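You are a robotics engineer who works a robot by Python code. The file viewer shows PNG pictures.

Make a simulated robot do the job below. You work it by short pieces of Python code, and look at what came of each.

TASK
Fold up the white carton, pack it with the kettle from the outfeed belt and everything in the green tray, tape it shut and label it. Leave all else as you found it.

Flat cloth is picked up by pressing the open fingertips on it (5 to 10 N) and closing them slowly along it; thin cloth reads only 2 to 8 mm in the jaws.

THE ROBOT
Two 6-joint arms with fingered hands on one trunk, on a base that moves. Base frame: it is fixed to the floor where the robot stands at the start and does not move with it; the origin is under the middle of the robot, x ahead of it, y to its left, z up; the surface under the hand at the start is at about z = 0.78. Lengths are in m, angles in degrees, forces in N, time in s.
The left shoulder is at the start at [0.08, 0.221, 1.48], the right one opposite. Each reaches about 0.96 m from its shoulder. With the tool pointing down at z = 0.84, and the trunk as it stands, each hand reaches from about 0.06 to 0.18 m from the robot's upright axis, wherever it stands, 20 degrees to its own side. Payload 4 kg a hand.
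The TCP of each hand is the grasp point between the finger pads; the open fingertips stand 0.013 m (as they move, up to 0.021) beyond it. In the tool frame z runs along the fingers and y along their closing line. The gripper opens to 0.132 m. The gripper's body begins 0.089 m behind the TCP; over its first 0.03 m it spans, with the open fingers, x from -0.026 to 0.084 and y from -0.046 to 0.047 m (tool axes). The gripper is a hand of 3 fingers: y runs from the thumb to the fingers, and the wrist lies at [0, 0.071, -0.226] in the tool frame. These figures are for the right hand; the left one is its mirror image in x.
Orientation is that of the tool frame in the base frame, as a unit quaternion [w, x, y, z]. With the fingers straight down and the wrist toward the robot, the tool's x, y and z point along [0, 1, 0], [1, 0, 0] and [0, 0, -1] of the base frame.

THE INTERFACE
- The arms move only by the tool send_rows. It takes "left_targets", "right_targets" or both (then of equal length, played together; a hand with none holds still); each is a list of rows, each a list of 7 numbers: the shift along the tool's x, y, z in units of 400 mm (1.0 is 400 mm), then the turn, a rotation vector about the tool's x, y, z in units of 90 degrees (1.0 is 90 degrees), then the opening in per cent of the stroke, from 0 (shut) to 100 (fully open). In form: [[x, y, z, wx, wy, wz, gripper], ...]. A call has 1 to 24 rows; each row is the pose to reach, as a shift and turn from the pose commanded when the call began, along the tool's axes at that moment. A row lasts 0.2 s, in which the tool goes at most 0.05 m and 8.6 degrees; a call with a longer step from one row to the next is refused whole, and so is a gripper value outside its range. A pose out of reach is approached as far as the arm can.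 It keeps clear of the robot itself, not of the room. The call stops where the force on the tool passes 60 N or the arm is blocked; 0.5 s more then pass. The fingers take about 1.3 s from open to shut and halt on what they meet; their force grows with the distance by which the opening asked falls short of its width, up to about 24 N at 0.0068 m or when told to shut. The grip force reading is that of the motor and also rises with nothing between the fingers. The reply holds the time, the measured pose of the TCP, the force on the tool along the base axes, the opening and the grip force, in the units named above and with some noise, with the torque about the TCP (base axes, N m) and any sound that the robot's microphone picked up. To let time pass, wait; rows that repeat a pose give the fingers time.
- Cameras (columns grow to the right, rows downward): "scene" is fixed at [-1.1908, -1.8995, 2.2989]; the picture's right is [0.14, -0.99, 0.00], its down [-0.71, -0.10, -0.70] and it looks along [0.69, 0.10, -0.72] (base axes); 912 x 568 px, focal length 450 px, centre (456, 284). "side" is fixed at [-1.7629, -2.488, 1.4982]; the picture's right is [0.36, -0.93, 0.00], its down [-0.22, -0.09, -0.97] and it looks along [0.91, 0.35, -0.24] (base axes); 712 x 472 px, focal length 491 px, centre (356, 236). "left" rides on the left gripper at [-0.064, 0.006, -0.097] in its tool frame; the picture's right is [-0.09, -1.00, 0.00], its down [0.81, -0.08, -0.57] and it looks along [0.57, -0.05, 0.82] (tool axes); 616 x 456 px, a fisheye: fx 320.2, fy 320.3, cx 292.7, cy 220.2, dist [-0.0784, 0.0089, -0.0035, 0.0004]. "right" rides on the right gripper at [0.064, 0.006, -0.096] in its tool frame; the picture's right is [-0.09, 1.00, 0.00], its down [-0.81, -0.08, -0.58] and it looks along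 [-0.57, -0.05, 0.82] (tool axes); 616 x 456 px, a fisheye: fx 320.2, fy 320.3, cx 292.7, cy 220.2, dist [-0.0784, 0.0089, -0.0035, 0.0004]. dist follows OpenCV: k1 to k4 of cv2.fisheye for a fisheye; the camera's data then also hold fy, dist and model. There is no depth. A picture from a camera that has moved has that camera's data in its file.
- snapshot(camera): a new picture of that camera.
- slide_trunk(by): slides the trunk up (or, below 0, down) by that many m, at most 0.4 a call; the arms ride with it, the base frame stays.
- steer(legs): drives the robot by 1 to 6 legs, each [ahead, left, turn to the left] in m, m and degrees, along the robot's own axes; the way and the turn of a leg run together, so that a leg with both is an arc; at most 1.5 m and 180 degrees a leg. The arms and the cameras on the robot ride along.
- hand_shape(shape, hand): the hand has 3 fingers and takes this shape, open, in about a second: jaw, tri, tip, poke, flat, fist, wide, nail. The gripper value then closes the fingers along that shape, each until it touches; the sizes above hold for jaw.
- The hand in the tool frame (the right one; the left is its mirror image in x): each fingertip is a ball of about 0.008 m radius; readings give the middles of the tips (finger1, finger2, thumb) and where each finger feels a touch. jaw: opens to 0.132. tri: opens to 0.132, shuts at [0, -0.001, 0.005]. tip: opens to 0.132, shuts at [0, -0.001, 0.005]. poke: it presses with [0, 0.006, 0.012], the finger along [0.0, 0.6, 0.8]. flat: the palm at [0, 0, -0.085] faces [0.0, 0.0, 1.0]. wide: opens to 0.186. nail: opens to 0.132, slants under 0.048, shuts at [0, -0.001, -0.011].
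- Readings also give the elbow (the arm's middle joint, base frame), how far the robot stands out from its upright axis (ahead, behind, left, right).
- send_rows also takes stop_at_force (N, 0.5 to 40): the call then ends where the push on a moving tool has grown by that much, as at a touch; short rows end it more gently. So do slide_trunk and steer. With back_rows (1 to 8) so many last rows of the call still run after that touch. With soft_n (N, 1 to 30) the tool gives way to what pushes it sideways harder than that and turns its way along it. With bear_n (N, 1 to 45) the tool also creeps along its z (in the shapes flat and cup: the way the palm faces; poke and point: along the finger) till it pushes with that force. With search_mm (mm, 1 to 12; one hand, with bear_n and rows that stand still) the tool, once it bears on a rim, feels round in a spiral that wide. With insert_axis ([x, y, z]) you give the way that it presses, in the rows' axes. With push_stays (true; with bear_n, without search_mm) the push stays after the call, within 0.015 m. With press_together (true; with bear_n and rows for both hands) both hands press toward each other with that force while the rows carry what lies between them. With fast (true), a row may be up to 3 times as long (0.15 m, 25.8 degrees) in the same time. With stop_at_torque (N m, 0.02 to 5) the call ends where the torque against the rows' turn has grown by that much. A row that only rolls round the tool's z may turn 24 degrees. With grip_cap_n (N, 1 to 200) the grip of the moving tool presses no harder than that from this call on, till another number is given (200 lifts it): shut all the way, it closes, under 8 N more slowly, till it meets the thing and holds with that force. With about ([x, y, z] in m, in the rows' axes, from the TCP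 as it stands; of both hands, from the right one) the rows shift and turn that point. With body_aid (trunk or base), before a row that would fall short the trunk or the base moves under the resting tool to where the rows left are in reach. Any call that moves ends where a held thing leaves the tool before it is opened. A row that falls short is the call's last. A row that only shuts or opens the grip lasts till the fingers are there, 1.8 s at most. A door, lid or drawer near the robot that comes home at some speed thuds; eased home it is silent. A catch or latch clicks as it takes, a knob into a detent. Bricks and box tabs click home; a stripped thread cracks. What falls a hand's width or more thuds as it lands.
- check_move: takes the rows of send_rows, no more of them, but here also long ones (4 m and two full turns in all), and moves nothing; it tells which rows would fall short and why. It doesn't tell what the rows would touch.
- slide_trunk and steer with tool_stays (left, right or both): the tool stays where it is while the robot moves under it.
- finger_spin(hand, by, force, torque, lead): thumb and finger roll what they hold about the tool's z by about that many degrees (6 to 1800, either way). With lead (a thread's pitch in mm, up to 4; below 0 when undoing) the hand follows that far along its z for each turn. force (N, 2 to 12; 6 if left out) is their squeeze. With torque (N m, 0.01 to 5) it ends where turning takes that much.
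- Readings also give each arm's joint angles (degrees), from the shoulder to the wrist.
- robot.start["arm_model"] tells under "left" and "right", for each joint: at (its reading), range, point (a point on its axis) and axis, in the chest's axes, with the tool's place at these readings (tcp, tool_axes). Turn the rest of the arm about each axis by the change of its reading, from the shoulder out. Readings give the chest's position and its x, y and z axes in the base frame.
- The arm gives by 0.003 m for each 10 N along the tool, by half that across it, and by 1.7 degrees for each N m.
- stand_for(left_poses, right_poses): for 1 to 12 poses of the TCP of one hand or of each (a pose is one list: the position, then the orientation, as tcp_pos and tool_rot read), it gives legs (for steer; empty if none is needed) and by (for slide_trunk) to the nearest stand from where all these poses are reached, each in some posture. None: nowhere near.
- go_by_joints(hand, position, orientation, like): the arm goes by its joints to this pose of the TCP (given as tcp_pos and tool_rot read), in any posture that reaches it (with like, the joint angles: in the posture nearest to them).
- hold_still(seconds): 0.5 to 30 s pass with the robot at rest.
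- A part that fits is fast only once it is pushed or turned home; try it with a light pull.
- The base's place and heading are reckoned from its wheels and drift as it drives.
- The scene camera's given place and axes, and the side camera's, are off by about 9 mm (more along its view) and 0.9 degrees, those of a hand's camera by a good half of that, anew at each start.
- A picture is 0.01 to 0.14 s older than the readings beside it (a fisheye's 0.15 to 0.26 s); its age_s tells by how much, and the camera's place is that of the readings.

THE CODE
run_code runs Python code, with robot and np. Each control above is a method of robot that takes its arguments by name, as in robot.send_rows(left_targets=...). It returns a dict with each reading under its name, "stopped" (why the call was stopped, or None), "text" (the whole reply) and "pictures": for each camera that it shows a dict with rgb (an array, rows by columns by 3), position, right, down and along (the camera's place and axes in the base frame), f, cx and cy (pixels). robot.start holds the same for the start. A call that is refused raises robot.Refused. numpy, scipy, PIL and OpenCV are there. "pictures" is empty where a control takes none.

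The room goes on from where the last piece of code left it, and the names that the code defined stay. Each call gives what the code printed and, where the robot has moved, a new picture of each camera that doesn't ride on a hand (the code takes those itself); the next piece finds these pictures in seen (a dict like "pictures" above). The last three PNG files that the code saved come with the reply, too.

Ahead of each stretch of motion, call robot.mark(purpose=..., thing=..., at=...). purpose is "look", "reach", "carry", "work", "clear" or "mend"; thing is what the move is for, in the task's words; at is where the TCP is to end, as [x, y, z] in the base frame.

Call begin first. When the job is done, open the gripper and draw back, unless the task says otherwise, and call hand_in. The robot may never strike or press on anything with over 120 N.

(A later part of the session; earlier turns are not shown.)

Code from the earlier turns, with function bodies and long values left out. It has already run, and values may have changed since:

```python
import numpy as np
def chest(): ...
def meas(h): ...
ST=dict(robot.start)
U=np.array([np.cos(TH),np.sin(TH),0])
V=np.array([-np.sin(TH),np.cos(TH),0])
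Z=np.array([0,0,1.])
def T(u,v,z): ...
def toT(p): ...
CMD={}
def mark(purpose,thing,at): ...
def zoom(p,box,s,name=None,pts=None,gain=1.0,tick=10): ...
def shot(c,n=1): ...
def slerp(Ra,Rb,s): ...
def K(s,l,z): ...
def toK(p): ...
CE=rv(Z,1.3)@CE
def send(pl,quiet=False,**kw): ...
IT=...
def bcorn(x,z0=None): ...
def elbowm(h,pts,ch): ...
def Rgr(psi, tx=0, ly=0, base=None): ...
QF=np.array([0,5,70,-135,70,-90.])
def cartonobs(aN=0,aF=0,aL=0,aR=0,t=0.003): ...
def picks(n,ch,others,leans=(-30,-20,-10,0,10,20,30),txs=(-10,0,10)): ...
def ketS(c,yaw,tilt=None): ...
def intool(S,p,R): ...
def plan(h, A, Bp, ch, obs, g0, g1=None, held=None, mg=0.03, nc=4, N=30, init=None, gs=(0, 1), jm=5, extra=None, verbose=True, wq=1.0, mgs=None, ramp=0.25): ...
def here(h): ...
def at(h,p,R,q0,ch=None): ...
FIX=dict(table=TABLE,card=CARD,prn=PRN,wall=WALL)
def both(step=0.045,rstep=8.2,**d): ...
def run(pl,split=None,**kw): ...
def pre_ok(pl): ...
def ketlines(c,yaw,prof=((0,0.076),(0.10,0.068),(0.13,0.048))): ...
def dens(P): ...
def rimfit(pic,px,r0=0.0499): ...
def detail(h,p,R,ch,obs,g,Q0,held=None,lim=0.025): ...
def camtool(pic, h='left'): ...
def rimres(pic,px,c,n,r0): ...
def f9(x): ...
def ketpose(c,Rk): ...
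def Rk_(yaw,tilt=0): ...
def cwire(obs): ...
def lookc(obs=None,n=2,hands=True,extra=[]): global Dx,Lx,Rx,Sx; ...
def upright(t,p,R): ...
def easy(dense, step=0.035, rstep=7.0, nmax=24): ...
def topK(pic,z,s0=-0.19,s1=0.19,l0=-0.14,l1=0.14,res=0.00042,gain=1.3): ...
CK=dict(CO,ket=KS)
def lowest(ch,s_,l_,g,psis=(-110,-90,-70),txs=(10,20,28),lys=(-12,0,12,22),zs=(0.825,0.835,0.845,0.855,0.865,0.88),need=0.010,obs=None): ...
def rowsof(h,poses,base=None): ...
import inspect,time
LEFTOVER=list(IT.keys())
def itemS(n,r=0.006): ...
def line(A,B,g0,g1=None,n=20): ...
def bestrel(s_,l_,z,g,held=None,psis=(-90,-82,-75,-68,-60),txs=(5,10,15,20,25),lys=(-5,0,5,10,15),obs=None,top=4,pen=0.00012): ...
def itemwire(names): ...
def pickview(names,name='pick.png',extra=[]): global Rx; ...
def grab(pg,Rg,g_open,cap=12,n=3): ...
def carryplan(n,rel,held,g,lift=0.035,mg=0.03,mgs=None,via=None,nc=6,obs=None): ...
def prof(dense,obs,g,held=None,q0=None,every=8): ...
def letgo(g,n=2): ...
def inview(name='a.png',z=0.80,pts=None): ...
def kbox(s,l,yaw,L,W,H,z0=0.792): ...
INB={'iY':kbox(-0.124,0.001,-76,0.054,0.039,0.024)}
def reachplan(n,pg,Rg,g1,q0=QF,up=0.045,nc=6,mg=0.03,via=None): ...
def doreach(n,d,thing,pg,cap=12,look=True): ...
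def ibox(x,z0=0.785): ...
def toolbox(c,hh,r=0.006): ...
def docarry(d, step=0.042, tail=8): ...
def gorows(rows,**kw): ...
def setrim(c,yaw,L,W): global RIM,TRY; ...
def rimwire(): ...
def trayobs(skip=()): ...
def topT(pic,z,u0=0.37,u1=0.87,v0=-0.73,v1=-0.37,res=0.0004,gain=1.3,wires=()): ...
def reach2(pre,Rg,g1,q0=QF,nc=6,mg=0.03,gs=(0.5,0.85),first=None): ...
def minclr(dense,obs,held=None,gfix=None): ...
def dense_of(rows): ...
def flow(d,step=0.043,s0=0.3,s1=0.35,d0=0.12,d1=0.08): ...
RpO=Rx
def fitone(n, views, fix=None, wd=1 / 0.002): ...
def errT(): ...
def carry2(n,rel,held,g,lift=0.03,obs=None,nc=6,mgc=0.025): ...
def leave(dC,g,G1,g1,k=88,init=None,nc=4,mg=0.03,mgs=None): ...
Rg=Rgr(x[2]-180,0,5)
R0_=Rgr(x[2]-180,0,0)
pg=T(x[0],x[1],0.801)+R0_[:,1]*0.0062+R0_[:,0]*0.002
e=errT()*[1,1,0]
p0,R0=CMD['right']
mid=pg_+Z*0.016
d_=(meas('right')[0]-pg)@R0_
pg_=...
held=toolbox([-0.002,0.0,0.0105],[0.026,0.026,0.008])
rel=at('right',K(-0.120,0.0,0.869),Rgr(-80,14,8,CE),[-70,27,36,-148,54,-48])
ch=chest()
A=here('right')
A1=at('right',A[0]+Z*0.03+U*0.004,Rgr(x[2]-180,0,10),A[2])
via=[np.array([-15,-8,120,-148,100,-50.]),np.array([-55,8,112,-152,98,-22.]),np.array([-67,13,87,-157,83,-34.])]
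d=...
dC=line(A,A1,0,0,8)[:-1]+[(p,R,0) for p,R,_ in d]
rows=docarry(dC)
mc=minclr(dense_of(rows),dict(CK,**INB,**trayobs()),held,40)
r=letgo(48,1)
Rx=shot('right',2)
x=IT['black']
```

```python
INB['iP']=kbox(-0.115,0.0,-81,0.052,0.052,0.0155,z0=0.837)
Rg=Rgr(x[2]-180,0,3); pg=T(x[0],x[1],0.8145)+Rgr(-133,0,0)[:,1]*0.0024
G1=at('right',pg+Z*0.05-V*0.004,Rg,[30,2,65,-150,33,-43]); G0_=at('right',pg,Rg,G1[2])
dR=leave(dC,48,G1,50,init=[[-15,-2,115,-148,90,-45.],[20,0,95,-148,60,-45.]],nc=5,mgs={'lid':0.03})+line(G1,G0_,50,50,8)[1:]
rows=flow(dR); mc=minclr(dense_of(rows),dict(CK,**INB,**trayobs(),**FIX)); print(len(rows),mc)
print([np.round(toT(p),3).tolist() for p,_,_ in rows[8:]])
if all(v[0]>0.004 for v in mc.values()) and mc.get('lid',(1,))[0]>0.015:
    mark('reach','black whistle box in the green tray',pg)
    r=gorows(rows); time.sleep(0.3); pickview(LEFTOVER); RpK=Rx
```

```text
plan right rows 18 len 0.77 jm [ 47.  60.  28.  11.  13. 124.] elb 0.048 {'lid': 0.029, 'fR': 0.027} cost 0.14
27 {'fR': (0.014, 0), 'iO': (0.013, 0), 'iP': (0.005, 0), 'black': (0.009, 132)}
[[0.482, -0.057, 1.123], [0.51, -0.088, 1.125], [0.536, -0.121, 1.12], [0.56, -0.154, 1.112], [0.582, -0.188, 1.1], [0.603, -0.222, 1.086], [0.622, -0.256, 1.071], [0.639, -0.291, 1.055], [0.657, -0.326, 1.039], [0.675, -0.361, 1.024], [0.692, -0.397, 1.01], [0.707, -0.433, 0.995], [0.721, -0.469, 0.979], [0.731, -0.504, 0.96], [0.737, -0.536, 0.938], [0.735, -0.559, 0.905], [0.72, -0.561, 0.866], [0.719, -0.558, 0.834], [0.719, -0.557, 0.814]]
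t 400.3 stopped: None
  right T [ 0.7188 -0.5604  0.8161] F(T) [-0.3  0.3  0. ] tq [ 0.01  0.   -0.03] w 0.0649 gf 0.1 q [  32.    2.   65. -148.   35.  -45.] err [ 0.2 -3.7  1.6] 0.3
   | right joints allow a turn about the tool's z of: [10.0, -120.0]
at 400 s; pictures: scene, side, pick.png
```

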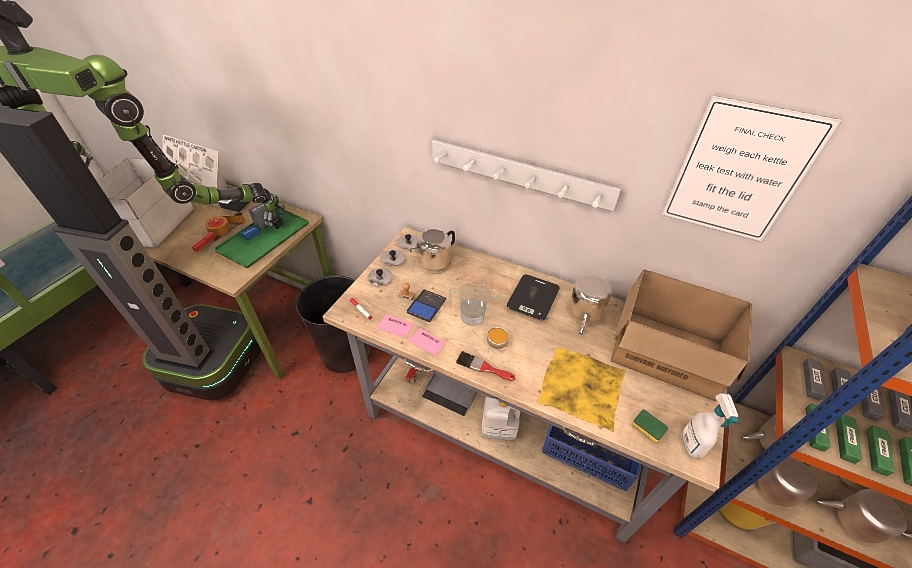

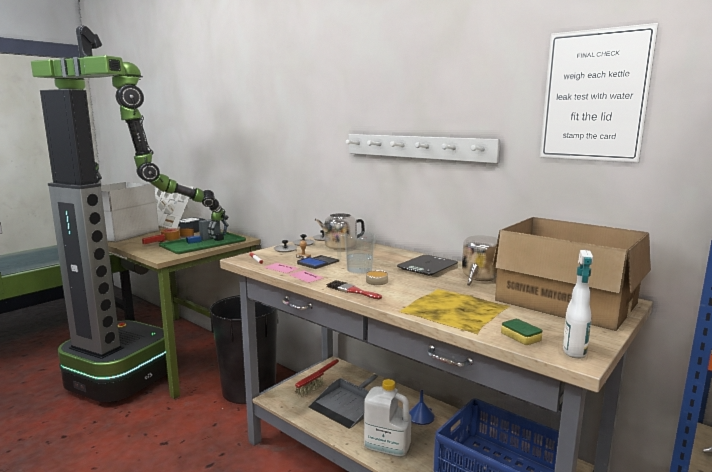

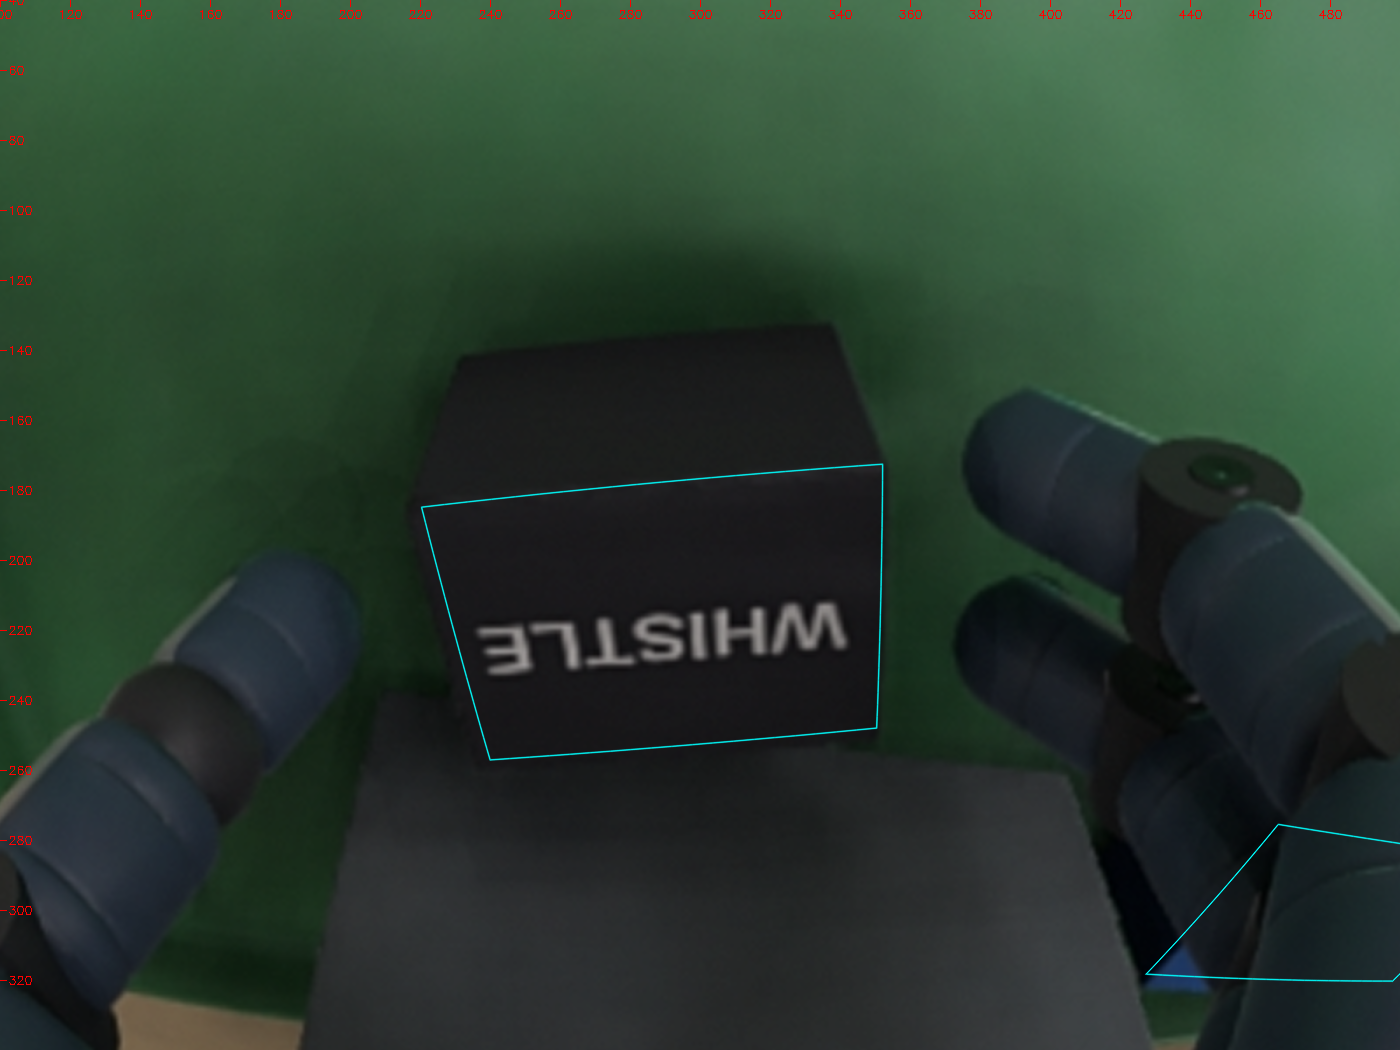

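```python
p,R=CMD['right']; p2=p+V*0.0058-Z*0.002
r=send({'right':[(p2,R,46),(p2,R,0)]},grip_cap_n=12); print(r['right_fingertips'])
time.sleep(0.3); pickview(LEFTOVER)
held=toolbox([0.0,0.0,0.0125],[0.018,0.023,0.017])
for s_,l_,z in ((-0.075,0.008,0.858),(-0.073,0.012,0.858),(-0.075,0.012,0.862)):
    print(s_,z,bestrel(s_,l_,z,44,held=held,top=3,obs=dict(CK,**INB),txs=(5,10,15),lys=(-5,0,5,10),pen=0.0002))
```

```text
t 402.1 stopped: None
  right T [ 0.7192 -0.5531  0.815 ] F(T) [ 0.5  0.4 -0.2] tq [-0.02 -0.01 -0.01] w 0.0409 gf 11.6 q [  31.    2.   65. -148.   34.  -44.] err [ 0.5 -2.2  2.5] 0.3
   | right_touch: [[0.0125, 0.0225, 0.0052], [-0.0109, 0.0232, 0.0048], [0.0004, -0.022, 0.0031]]
   | right joints allow a turn about the tool's z of: [10.0, -120.0]
[[0.0124, 0.0295, 0.0046], [-0.0119, 0.0289, 0.0051], [0.0004, -0.0288, 0.0027]]
-0.075 0.858 [((-75, 10, 0), -0.003, [-68.0, 17.0, 55.0, -155.0, 51.0, -52.0]), ((-68, 10, 0), -0.003, [-68.0, 17.0, 55.0, -153.0, 54.0, -60.0]), ((-60, 10, 0), -0.004, [-67.0, 18.0, 54.0, -150.0, 57.0, -69.0])]
-0.073 0.858 [((-60, 5, 0), -0.003, [-65.0, 17.0, 55.0, -144.0, 56.0, -74.0]), ((-75, 5, 5), -0.003, [-65.0, 17.0, 53.0, -146.0, 52.0, -59.0]), ((-82, 10, 0), -0.003, [-69.0, 17.0, 55.0, -159.0, 48.0, -44.0])]
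-0.075 0.862 [((-75, 10, -5), -0.002, [-70.0, 15.0, 59.0, -160.0, 48.0, -50.0]), ((-68, 10, -5), -0.002, [-70.0, 15.0, 59.0, -156.0, 51.0, -59.0]), ((-60, 10, -5), -0.002, [-69.0, 15.0, 58.0, -153.0, 54.0, -68.0])]
at 402 s; pictures: scene, side, pick.png
```

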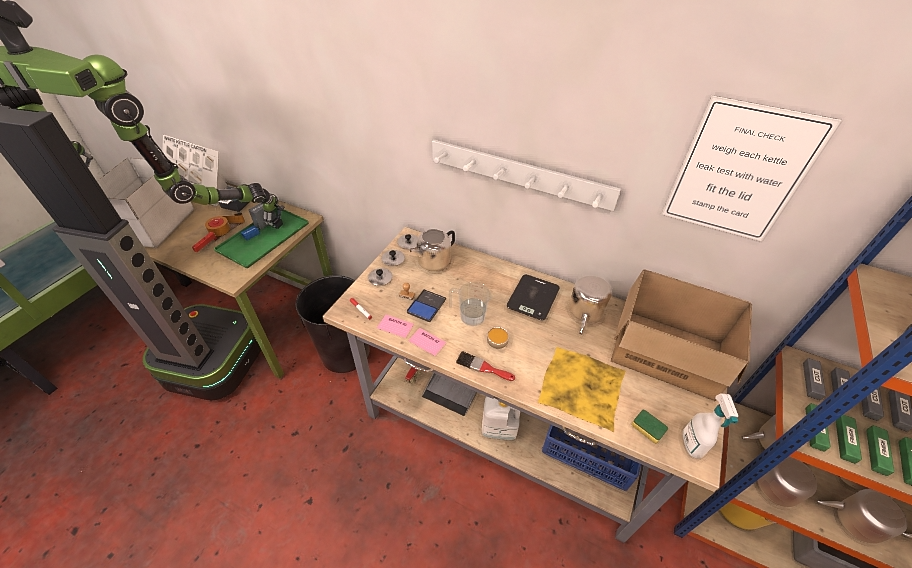

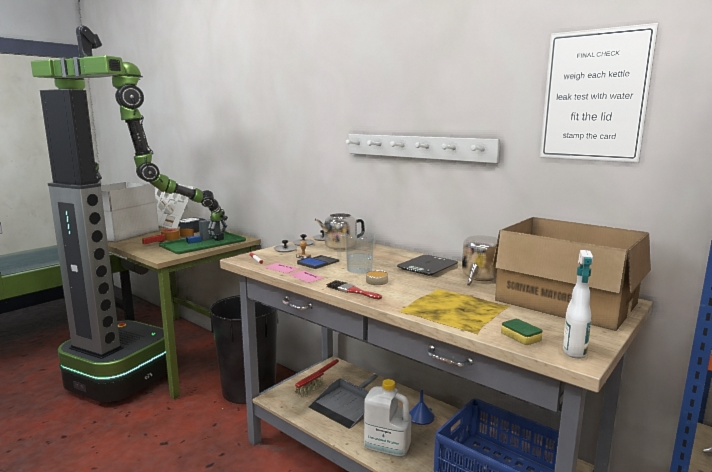

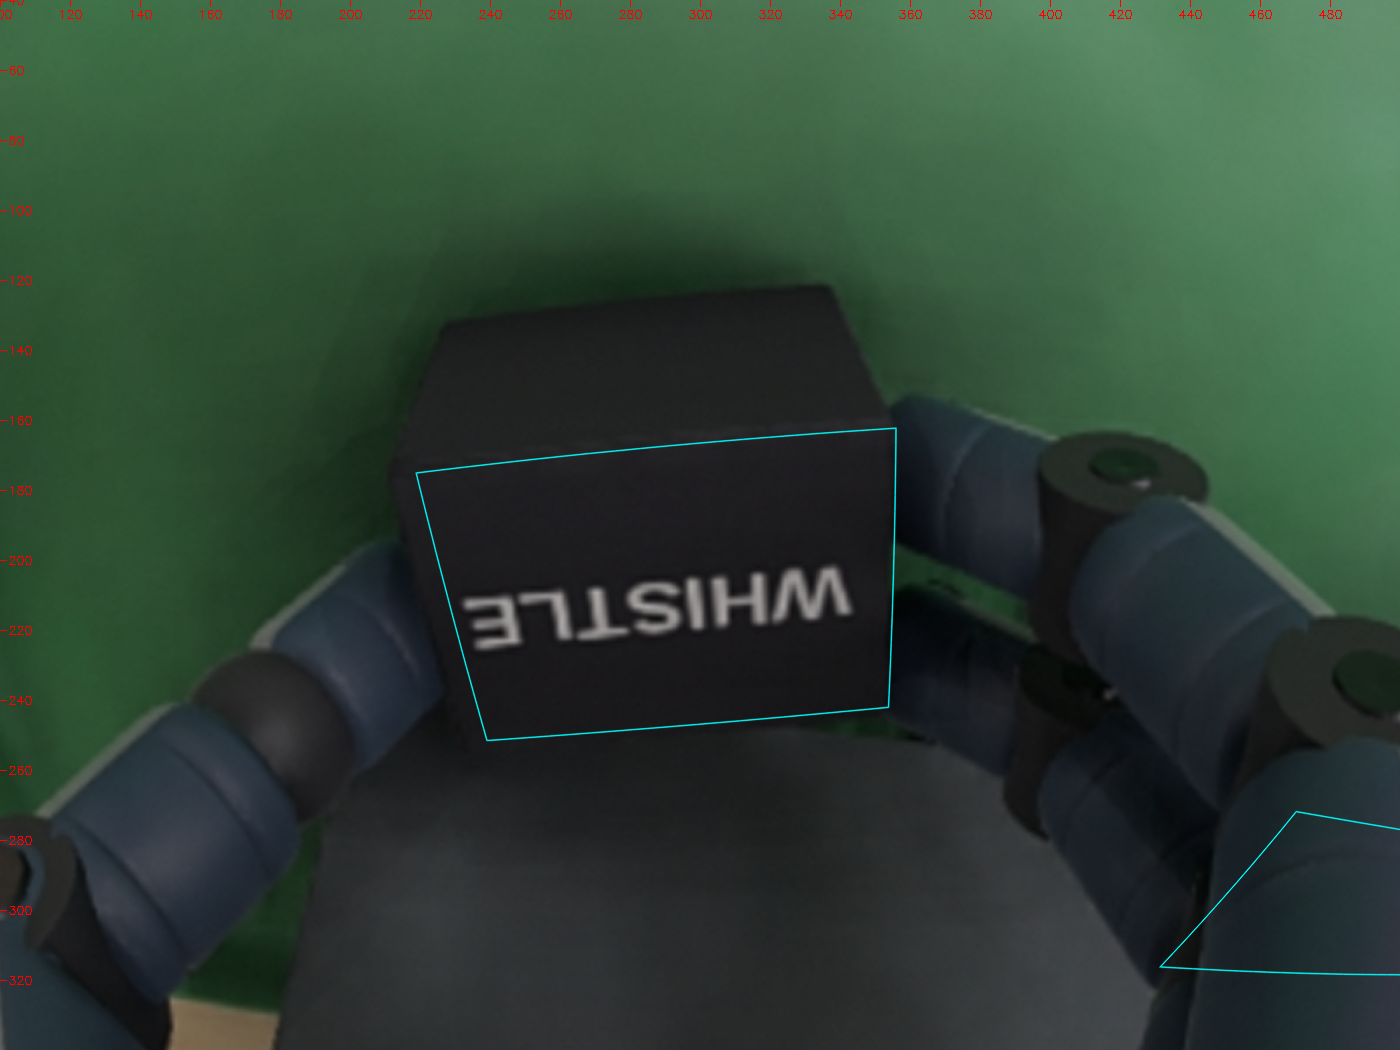

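```python
LEFTOVER.remove('black')
for s_,l_,z in ((-0.066,0.012,0.860),(-0.066,0.02,0.860),(-0.068,0.02,0.86),(-0.066,0.025,0.86)):
    b=bestrel(s_,l_,z,44,held=held,top=2,obs=dict(CK,**INB),psis=(-90,-82,-75),txs=(5,10,15),lys=(-5,0,5),pen=0.0001); print(s_,l_,z,b)
    print('   ',detail('right',K(s_,l_,z),Rgr(*b[0][0],CE),chest(),dict(CK,**INB),44,b[0][2],held=held))
```

```text
-0.066 0.012 0.86 [((-82, 10, 0), 0.004, [-68.0, 17.0, 54.0, -158.0, 48.0, -44.0]), ((-75, 10, 0), 0.003, [-67.0, 18.0, 54.0, -155.0, 51.0, -53.0])]
    ({'cL': (0.02, 4), 'fR': (0.005, 35), 'ket': (0.005, 11), 'iY': (0.023, 47), 'iR': (0.006, 45), 'iO': (0.009, 45), 'iP': (0.004, 49)}, [-68.0, 17.0, 54.0, -158.0, 48.0, -44.0], 0.0)
-0.066 0.02 0.86 [((-82, 10, 0), 0.005, [-68.0, 19.0, 52.0, -158.0, 47.0, -44.0]), ((-75, 10, -5), 0.004, [-70.0, 17.0, 55.0, -159.0, 47.0, -51.0])]
    ({'cL': (0.012, 4), 'fR': (0.009, 35), 'ket': (0.008, 8), 'iY': (0.024, 47), 'iR': (0.006, 45), 'iO': (0.01, 45), 'iP': (0.005, 49)}, [-68.0, 19.0, 52.0, -158.0, 47.0, -44.0], 0.0)
-0.068 0.02 0.86 [((-75, 10, 0), 0.004, [-68.0, 19.0, 52.0, -155.0, 50.0, -53.0]), ((-82, 10, 0), 0.003, [-68.0, 19.0, 53.0, -158.0, 47.0, -44.0])]
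    ({'cL': (0.014, 4), 'fR': (0.009, 35), 'ket': (0.006, 9), 'iY': (0.021, 45), 'iR': (0.006, 45), 'iO': (0.006, 45), 'iP': (0.004, 44)}, [-68.0, 19.0, 52.0, -155.0, 50.0, -53.0], 0.0)
-0.066 0.025 0.86 [((-82, 10, 0), 0.006, [-68.0, 20.0, 51.0, -158.0, 47.0, -44.0]), ((-75, 10, -5), 0.004, [-70.0, 18.0, 54.0, -159.0, 47.0, -51.0])]
    ({'cL': (0.007, 4), 'fL': (0.02, 21), 'fR': (0.012, 35), 'ket': (0.008, 9), 'iR': (0.006, 45), 'iO': (0.01, 45), 'iP': (0.006, 49)}, [-68.0, 20.0, 51.0, -158.0, 47.0, -44.0], 0.0)
at 402 s; pictures: none, as the robot has not moved
```

```python
held=toolbox([0.002,0.0,0.013],[0.0178,0.0225,0.017])
Rr_=Rgr(-82,12,2,CE); relA=at('right',K(-0.070,0.014,0.888),Rr_,[-68,17,54,-158,48,-44]); relB=at('right',K(-0.071,0.014,0.866),Rr_,relA[2]); rel=at('right',K(-0.0765,0.013,0.858),Rr_,relA[2])
for q_ in (relA,relB,rel): print(detail('right',q_[0],q_[1],chest(),dict(CK,**INB),42,q_[2],held=held,lim=0.015))
A=here('right'); A1=at('right',A[0]+Z*0.035-V*0.003,A[1],A[2])
via=[np.array([20,0,95,-148,60,-45.]),np.array([-15,-2,115,-148,90,-45.]),np.array([-55,8,112,-152,98,-22.]),np.array([-67,13,87,-157,83,-34.])]
d=plan('right',A1,relA,chest(),dict(trayobs(),**FIX,**CK,iP=INB['iP']),34,34,held=held,mg=0.03,nc=6,N=44,init=via,mgs=dict({k:0.025 for k in CK},iP=0.01),ramp=0.15)
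dC=line(A,A1,0,0,8)[:-1]+[(p,R,0) for p,R,_ in d]
rows=docarry(dC); mc=minclr(dense_of(rows),dict(CK,**INB,**trayobs()),held,34); print(len(rows),mc)
print([np.round(toK(p),3).tolist() for p,_,_ in rows])
```

```text
({'iP': (0.005, 45)}, [-68.0, 17.0, 60.0, -160.0, 56.0, -40.0], 0.0)
({'fR': (0.014, 35), 'ket': (0.013, 61), 'iR': (0.011, 51), 'iO': (0.006, 45), 'iP': (0.001, 49)}, [-68.0, 19.0, 53.0, -159.0, 51.0, -42.0], 0.0)
({'fR': (0.009, 35), 'ket': (0.011, 11), 'iY': (0.014, 45), 'iR': (0.003, 51), 'iO': (0.0, 45), 'iP': (-0.005, 49)}, [-69.0, 19.0, 52.0, -159.0, 49.0, -42.0], 0.0)
 plan right rows 25 len 1.02 jm [ 39.  66.  27.   4.   5. 129.] elb 0.077 {'lid': 0.029, 'cL': 0.032, 'fL': 0.031, 'fR': 0.024, 'ket': 0.027} cost 0.19
29 {'ket': (0.016, 144), 'iO': (0.02, 144), 'iP': (0.005, 144)}
[[0.106, -0.631, 0.835], [0.103, -0.639, 0.866], [0.1, -0.644, 0.894], [0.098, -0.641, 0.922], [0.099, -0.629, 0.948], [0.104, -0.607, 0.972], [0.111, -0.574, 0.995], [0.117, -0.537, 1.012], [0.122, -0.498, 1.026], [0.125, -0.459, 1.039], [0.125, -0.419, 1.051], [0.125, -0.38, 1.063], [0.122, -0.34, 1.076], [0.119, -0.302, 1.091], [0.114, -0.264, 1.106], [0.106, -0.226, 1.121], [0.097, -0.188, 1.135], [0.084, -0.15, 1.144], [0.068, -0.111, 1.145], [0.05, -0.076, 1.133], [0.031, -0.048, 1.109], [0.012, -0.028, 1.079], [-0.009, -0.014, 1.046], [-0.03, -0.006, 1.012], [-0.052, -0.0, 0.977], [-0.068, 0.004, 0.946], [-0.074, 0.007, 0.921], [-0.074, 0.011, 0.902], [-0.07, 0.014, 0.888]]
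at 402 s; pictures: none, as the robot has not moved
```

```python
mark('carry','black whistle box into the carton',rel[0])
r=gorows(rows+[(relB[0]+Z*0.008,Rr_,0)])
if r and not r['bad']:
    r=send({'right':[(relB[0],Rr_,0),(rel[0],Rr_,0)]},stop_at_force=3)
time.sleep(0.3); Rx=shot('right',2); inview(z=0.852)
```

```text
t 409.3 stopped: None
  right T [0.3969 0.0329 0.8747] F(T) [ 0.  -0.1  0.1] tq [-0.03  0.02  0.  ] w 0.0405 gf 11.7 q [ -68.   18.   57. -160.   53.  -41.] err [ 1.6 -0.1  0.7] 0.2
   | right_touch: [[0.0121, 0.0225, 0.0053], [-0.0111, 0.0232, 0.0057], [-0.0003, -0.022, 0.0043]]
   | right joints allow a turn about the tool's z of: [0.0, -60.0]
t 410.5 stopped: None
  right T [0.3925 0.0308 0.8586] F(T) [-0.4  0.4 -1.2] tq [-0.03  0.02  0.02] w 0.0407 gf 11.7 q [ -69.   18.   53. -159.   50.  -42.] err [2.3 0.  0.6] 0.2
   | right_touch: [[0.0122, 0.0238, 0.0048], [-0.0105, 0.0231, 0.0041], [0.0001, -0.0225, 0.0032]]
   | right joints allow a turn about the tool's z of: [0.0, -50.0]
at 410 s; pictures: scene, side, a.png
```

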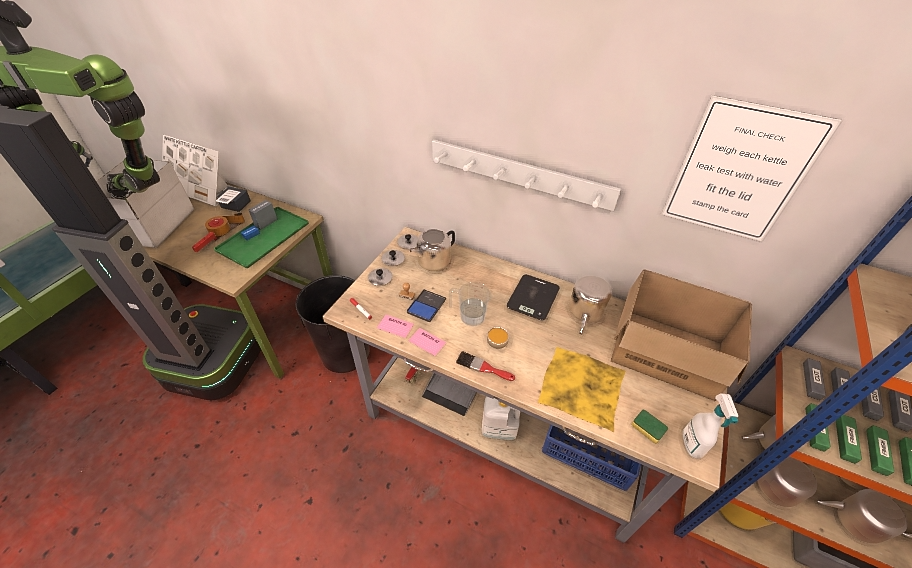

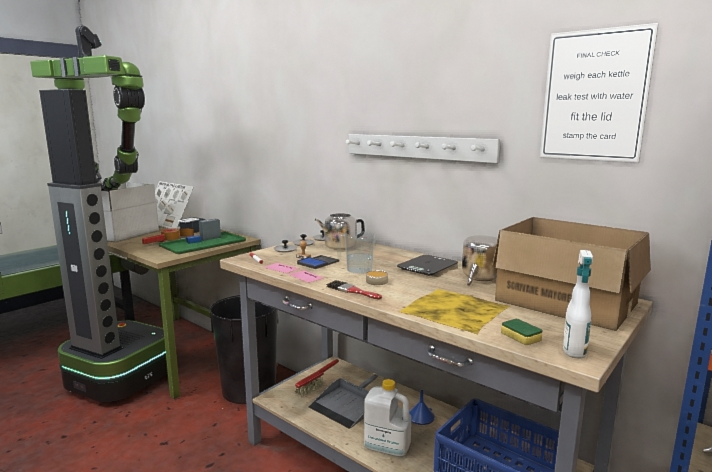

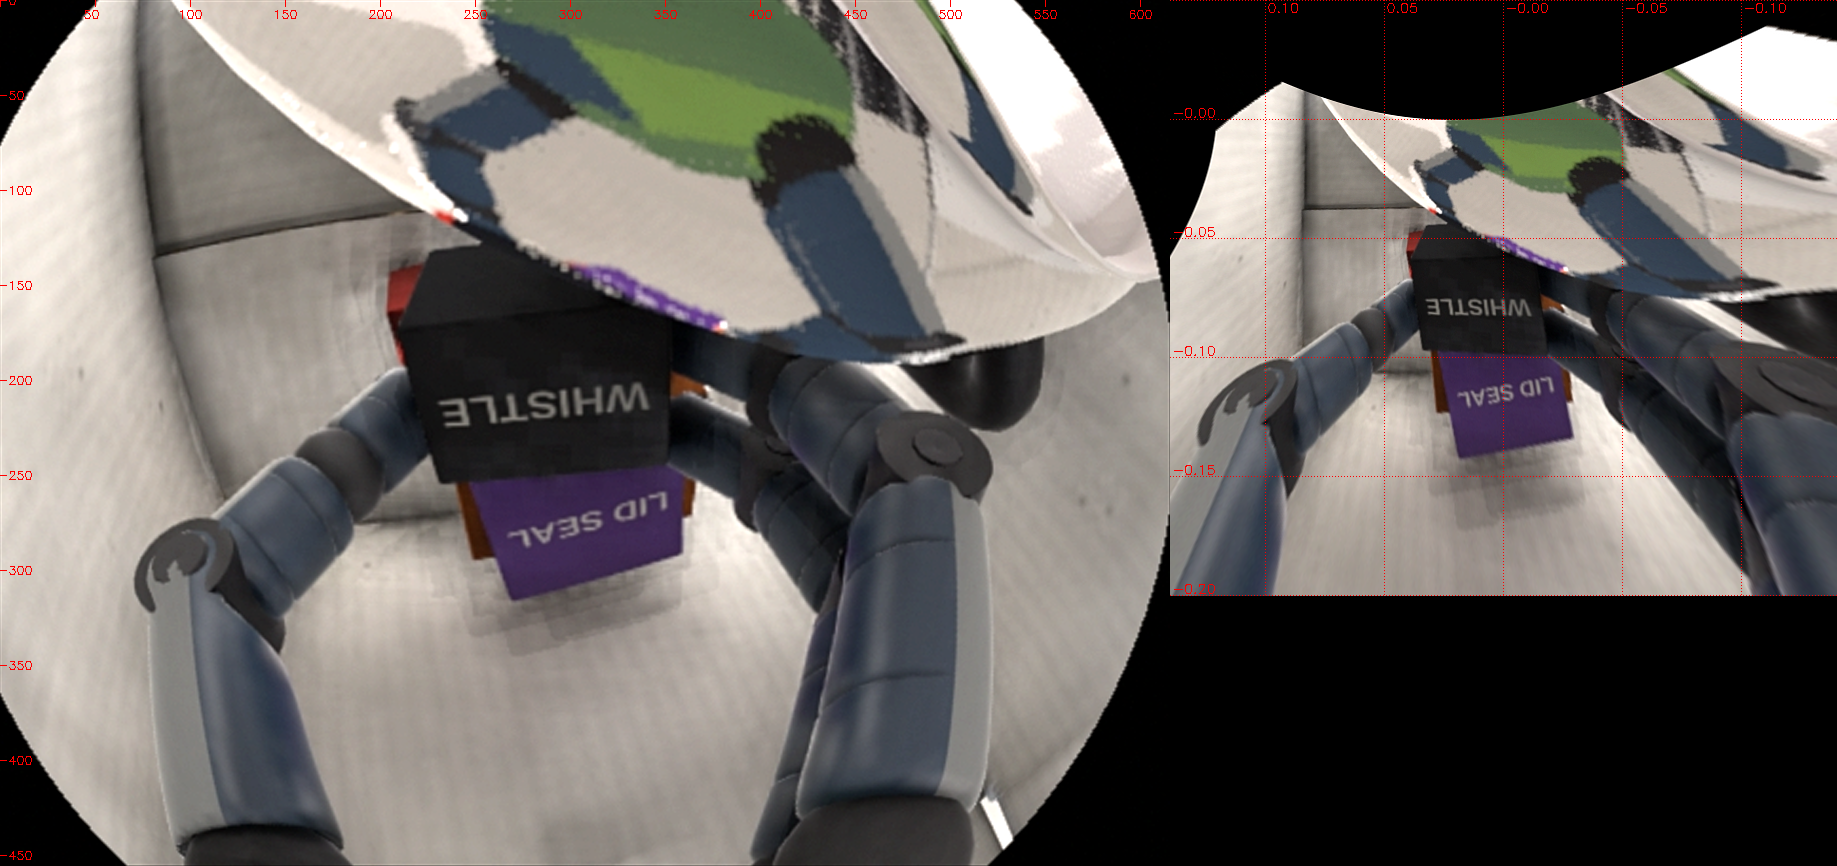

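```python
p,R=CMD['right']; p2=p-CE*0.004-Z*0.002
r=send({'right':[(p2,R,0),(p2,R,0),(p2,R,42)]}); print(r.get('heard'))
time.sleep(0.3); Rx=shot('right',2); inview(z=0.852)
x=IT['blue']
for ly in (-15,-10,-5,0):
    print(ly,detail('right',T(x[0],x[1],0.81),Rgr(x[2]-90,0,ly),chest(),dict(trayobs(['blue']),**FIX,**CK),44,QF,lim=0.03))
for ly in (-10,-5,0):
    print('shift',ly,detail('right',T(x[0],x[1],0.81)-Rgr(x[2]-90,0,0)[:,0]*0.015,Rgr(x[2]-90,0,ly),chest(),dict(trayobs(['blue']),**FIX,**CK),44,QF,lim=0.03))
```

```text
t 411.9 stopped: None
  right T [0.3874 0.0298 0.8564] F(T) [0.2 0.3 0.4] tq [-0.01 -0.03  0.  ] w 0.0546 gf 0.2 q [ -69.   18.   53. -159.   50.  -41.] err [ 1.1 -0.1  0.4] 0.2
   | left_mean force: [-0.2, 0.04, 0.09]
   | right_mean force: [-0.07, -0.02, -0.13]
   | right joints allow a turn about the tool's z of: [0.0, -50.0]
None
-15 ({'lid': (0.015, 24), 'r2': (0.015, 0), 'table': (0.014, 14)}, [32.0, -16.0, 80.0, -132.0, 62.0, -122.0], 0.0)
-10 ({'lid': (0.008, 24), 'r2': (0.014, 0), 'table': (0.015, 14)}, [32.0, -14.0, 79.0, -135.0, 66.0, -116.0], 0.0)
-5 ({'lid': (0.002, 24), 'r2': (0.014, 0), 'table': (0.016, 14)}, [31.0, -12.0, 78.0, -137.0, 70.0, -112.0], 0.0)
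0 ({'lid': (-0.002, 24), 'r2': (0.014, 0), 'table': (0.017, 0)}, [31.0, -9.0, 75.0, -138.0, 74.0, -108.0], 0.0)
shift -10 ({'lid': (0.015, 24), 'r2': (0.012, 0), 'table': (0.015, 14)}, [32.0, -16.0, 81.0, -135.0, 66.0, -117.0], 0.0)
shift -5 ({'lid': (0.006, 24), 'r2': (0.012, 0), 'table': (0.016, 14)}, [32.0, -14.0, 79.0, -137.0, 70.0, -112.0], 0.0)
shift 0 ({'lid': (-0.002, 24), 'r2': (0.012, 0), 'table': (0.017, 0)}, [31.0, -11.0, 77.0, -138.0, 74.0, -108.0], 0.0)
at 412 s; pictures: scene, side, a.png
```

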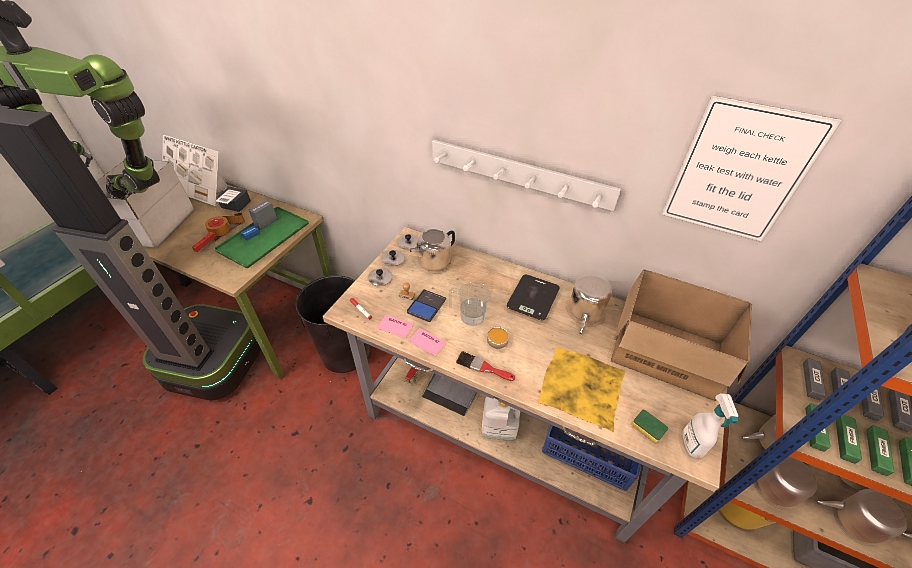

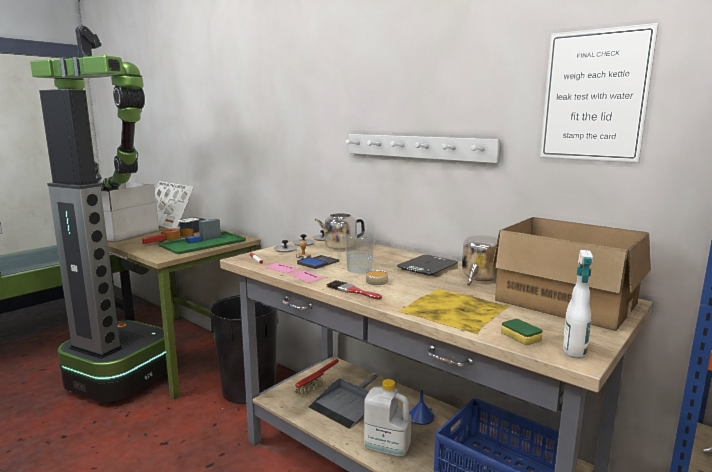

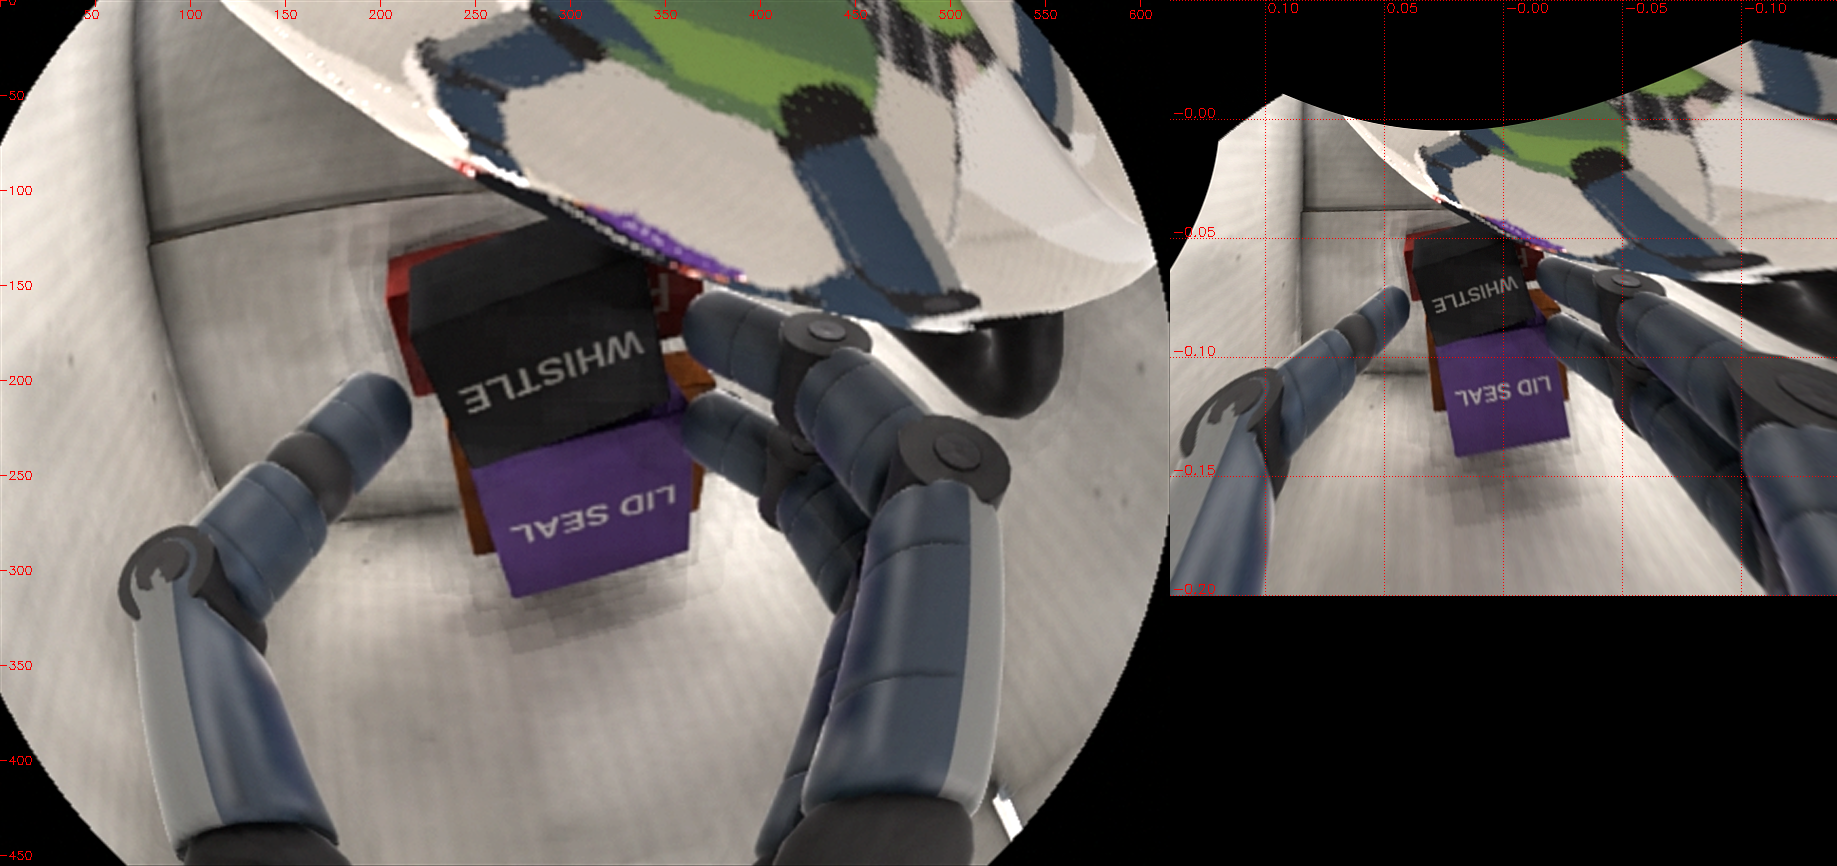

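```python
INB['iK']=kbox(-0.074,0.012,-76,0.045,0.035,0.033,z0=0.82)
zoom(RpK,(0,120,616,456),2.8,'a.png',pts=itemwire(LEFTOVER)+[np.vstack([bcorn(IT['lid'])[1],bcorn(IT['lid'])[1][:1]])]+[np.array([a,b]) for a,b in zip(*bcorn(IT['lid']))],tick=20,gain=1.6)
```

```text
at 412 s; pictures: a.png
```

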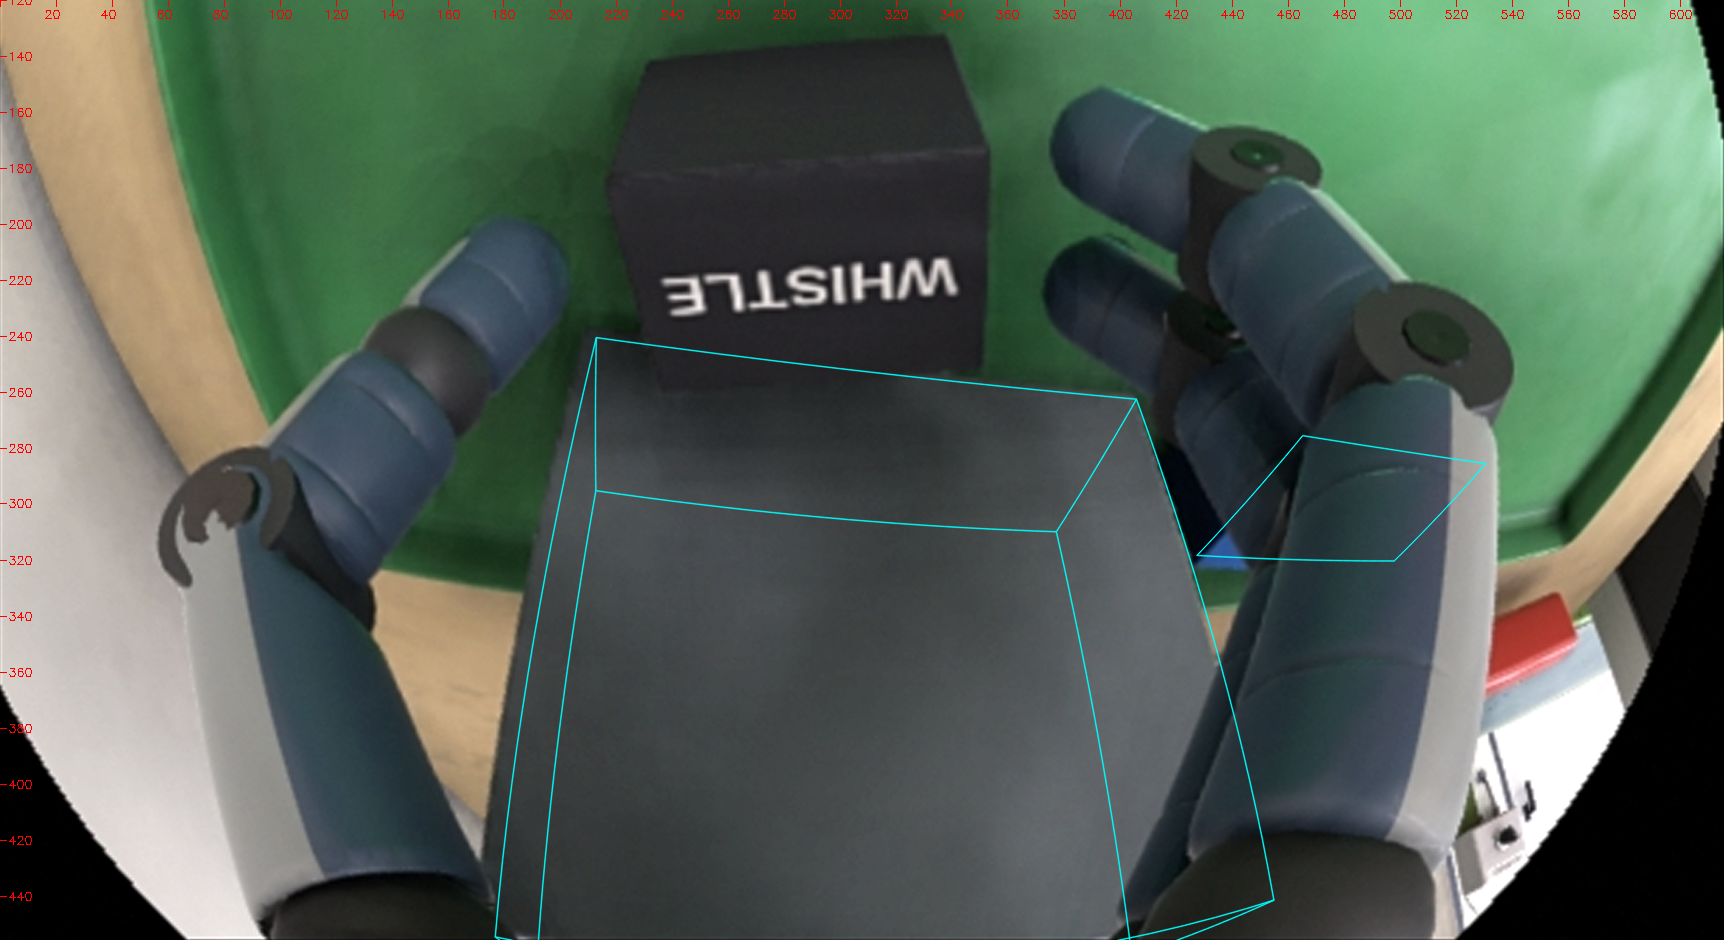

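```python
R0_=Rgr(x[2]-90,0,0); Rg=Rgr(x[2]-90,0,-14); pg=T(x[0],x[1],0.808)+Rgr(-133,0,0)[:,1]*0.002-R0_[:,0]*0.010
G0_=at('right',pg,Rg,QF); G1=at('right',pg+Z*0.045-R0_[:,0]*0.004,Rgr(x[2]-90,0,-11),G0_[2])
p,R=CMD['right']; dC2=dC+line(relA,(p,R),0,0,6)[1:]
dC2=dC[:-1]+line(relA,(p+Z*0.018+CE*0.002,R),0,0,4)[:-1]+line((p+Z*0.018+CE*0.002,R),(p,R),0,0,4)
dR=leave(dC2,42,G1,46,k=92,mgs={'lid':0.03})+line(G1,G0_,46,46,8)[1:]
rows=flow(dR,s0=0.25); mc=minclr(dense_of(rows),dict(CK,**INB,**trayobs(),**FIX)); print(len(rows),mc)
print([np.round(toT(p),3).tolist() for p,_,_ in rows[8:]])
print(pre_ok({'right':rows}))
```

```text
plan right rows 14 len 0.59 jm [56. 46. 30.  6. 13. 59.] elb -0.004 {'lid': 0.046, 'fR': 0.025} cost 0.19
25 {'cL': (0.018, 9), 'fR': (0.009, 0), 'ket': (0.012, 0), 'iR': (0.018, 0), 'iO': (0.012, 0), 'iP': (0.001, 0), 'iK': (0.005, 0), 'blue': (0.009, 124), 'lid': (0.018, 124), 'r2': (0.013, 124), 'table': (0.012, 124)}
[[0.509, -0.007, 1.107], [0.527, -0.041, 1.119], [0.545, -0.078, 1.125], [0.562, -0.116, 1.122], [0.576, -0.152, 1.11], [0.586, -0.187, 1.09], [0.594, -0.22, 1.066], [0.598, -0.251, 1.04], [0.601, -0.282, 1.012], [0.602, -0.312, 0.984], [0.603, -0.343, 0.956], [0.604, -0.374, 0.929], [0.602, -0.405, 0.903], [0.597, -0.438, 0.878], [0.588, -0.471, 0.856], [0.588, -0.477, 0.827], [0.59, -0.477, 0.808]]
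True
at 412 s; pictures: scene, side
```

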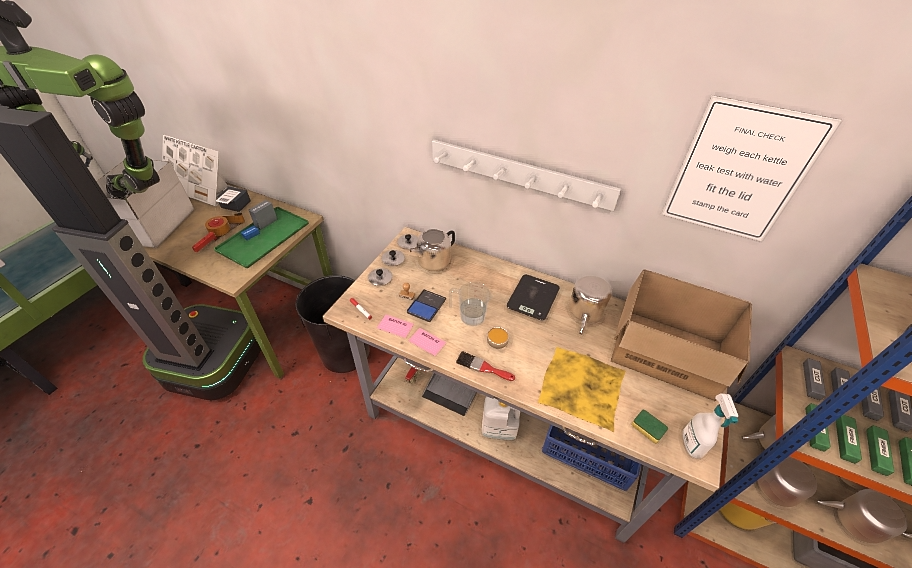

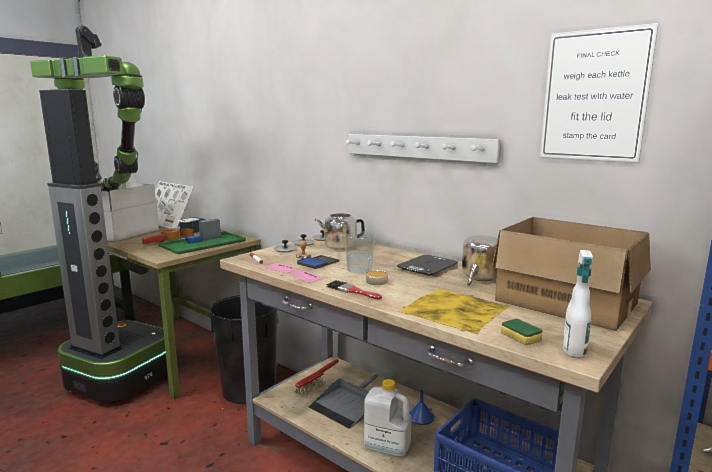

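```python
tail=[(G1[0]+(pg-G1[0])*f,slerp(G1[1],Rg,f),46) for f in (0.2,0.55,0.85,1.0)]
rows=rows[:-2]+tail
mark('reach','blue descaler box in the green tray',pg)
r=gorows(rows); time.sleep(0.3); pickview(LEFTOVER); RpB=Rx
```

```text
t 418.4 stopped: None
  right T [ 0.5905 -0.4782  0.8095] F(T) [ 0.8 -0.5  0.7] tq [ 0.01 -0.01  0.02] w 0.0596 gf 0.0 q [  33.  -18.   82. -133.   63. -121.] err [ 0.9 -1.1  1.5] 0.4
   | right joints allow a turn about the tool's z of: [60.0, -60.0]
at 418 s; pictures: scene, side, pick.png
```

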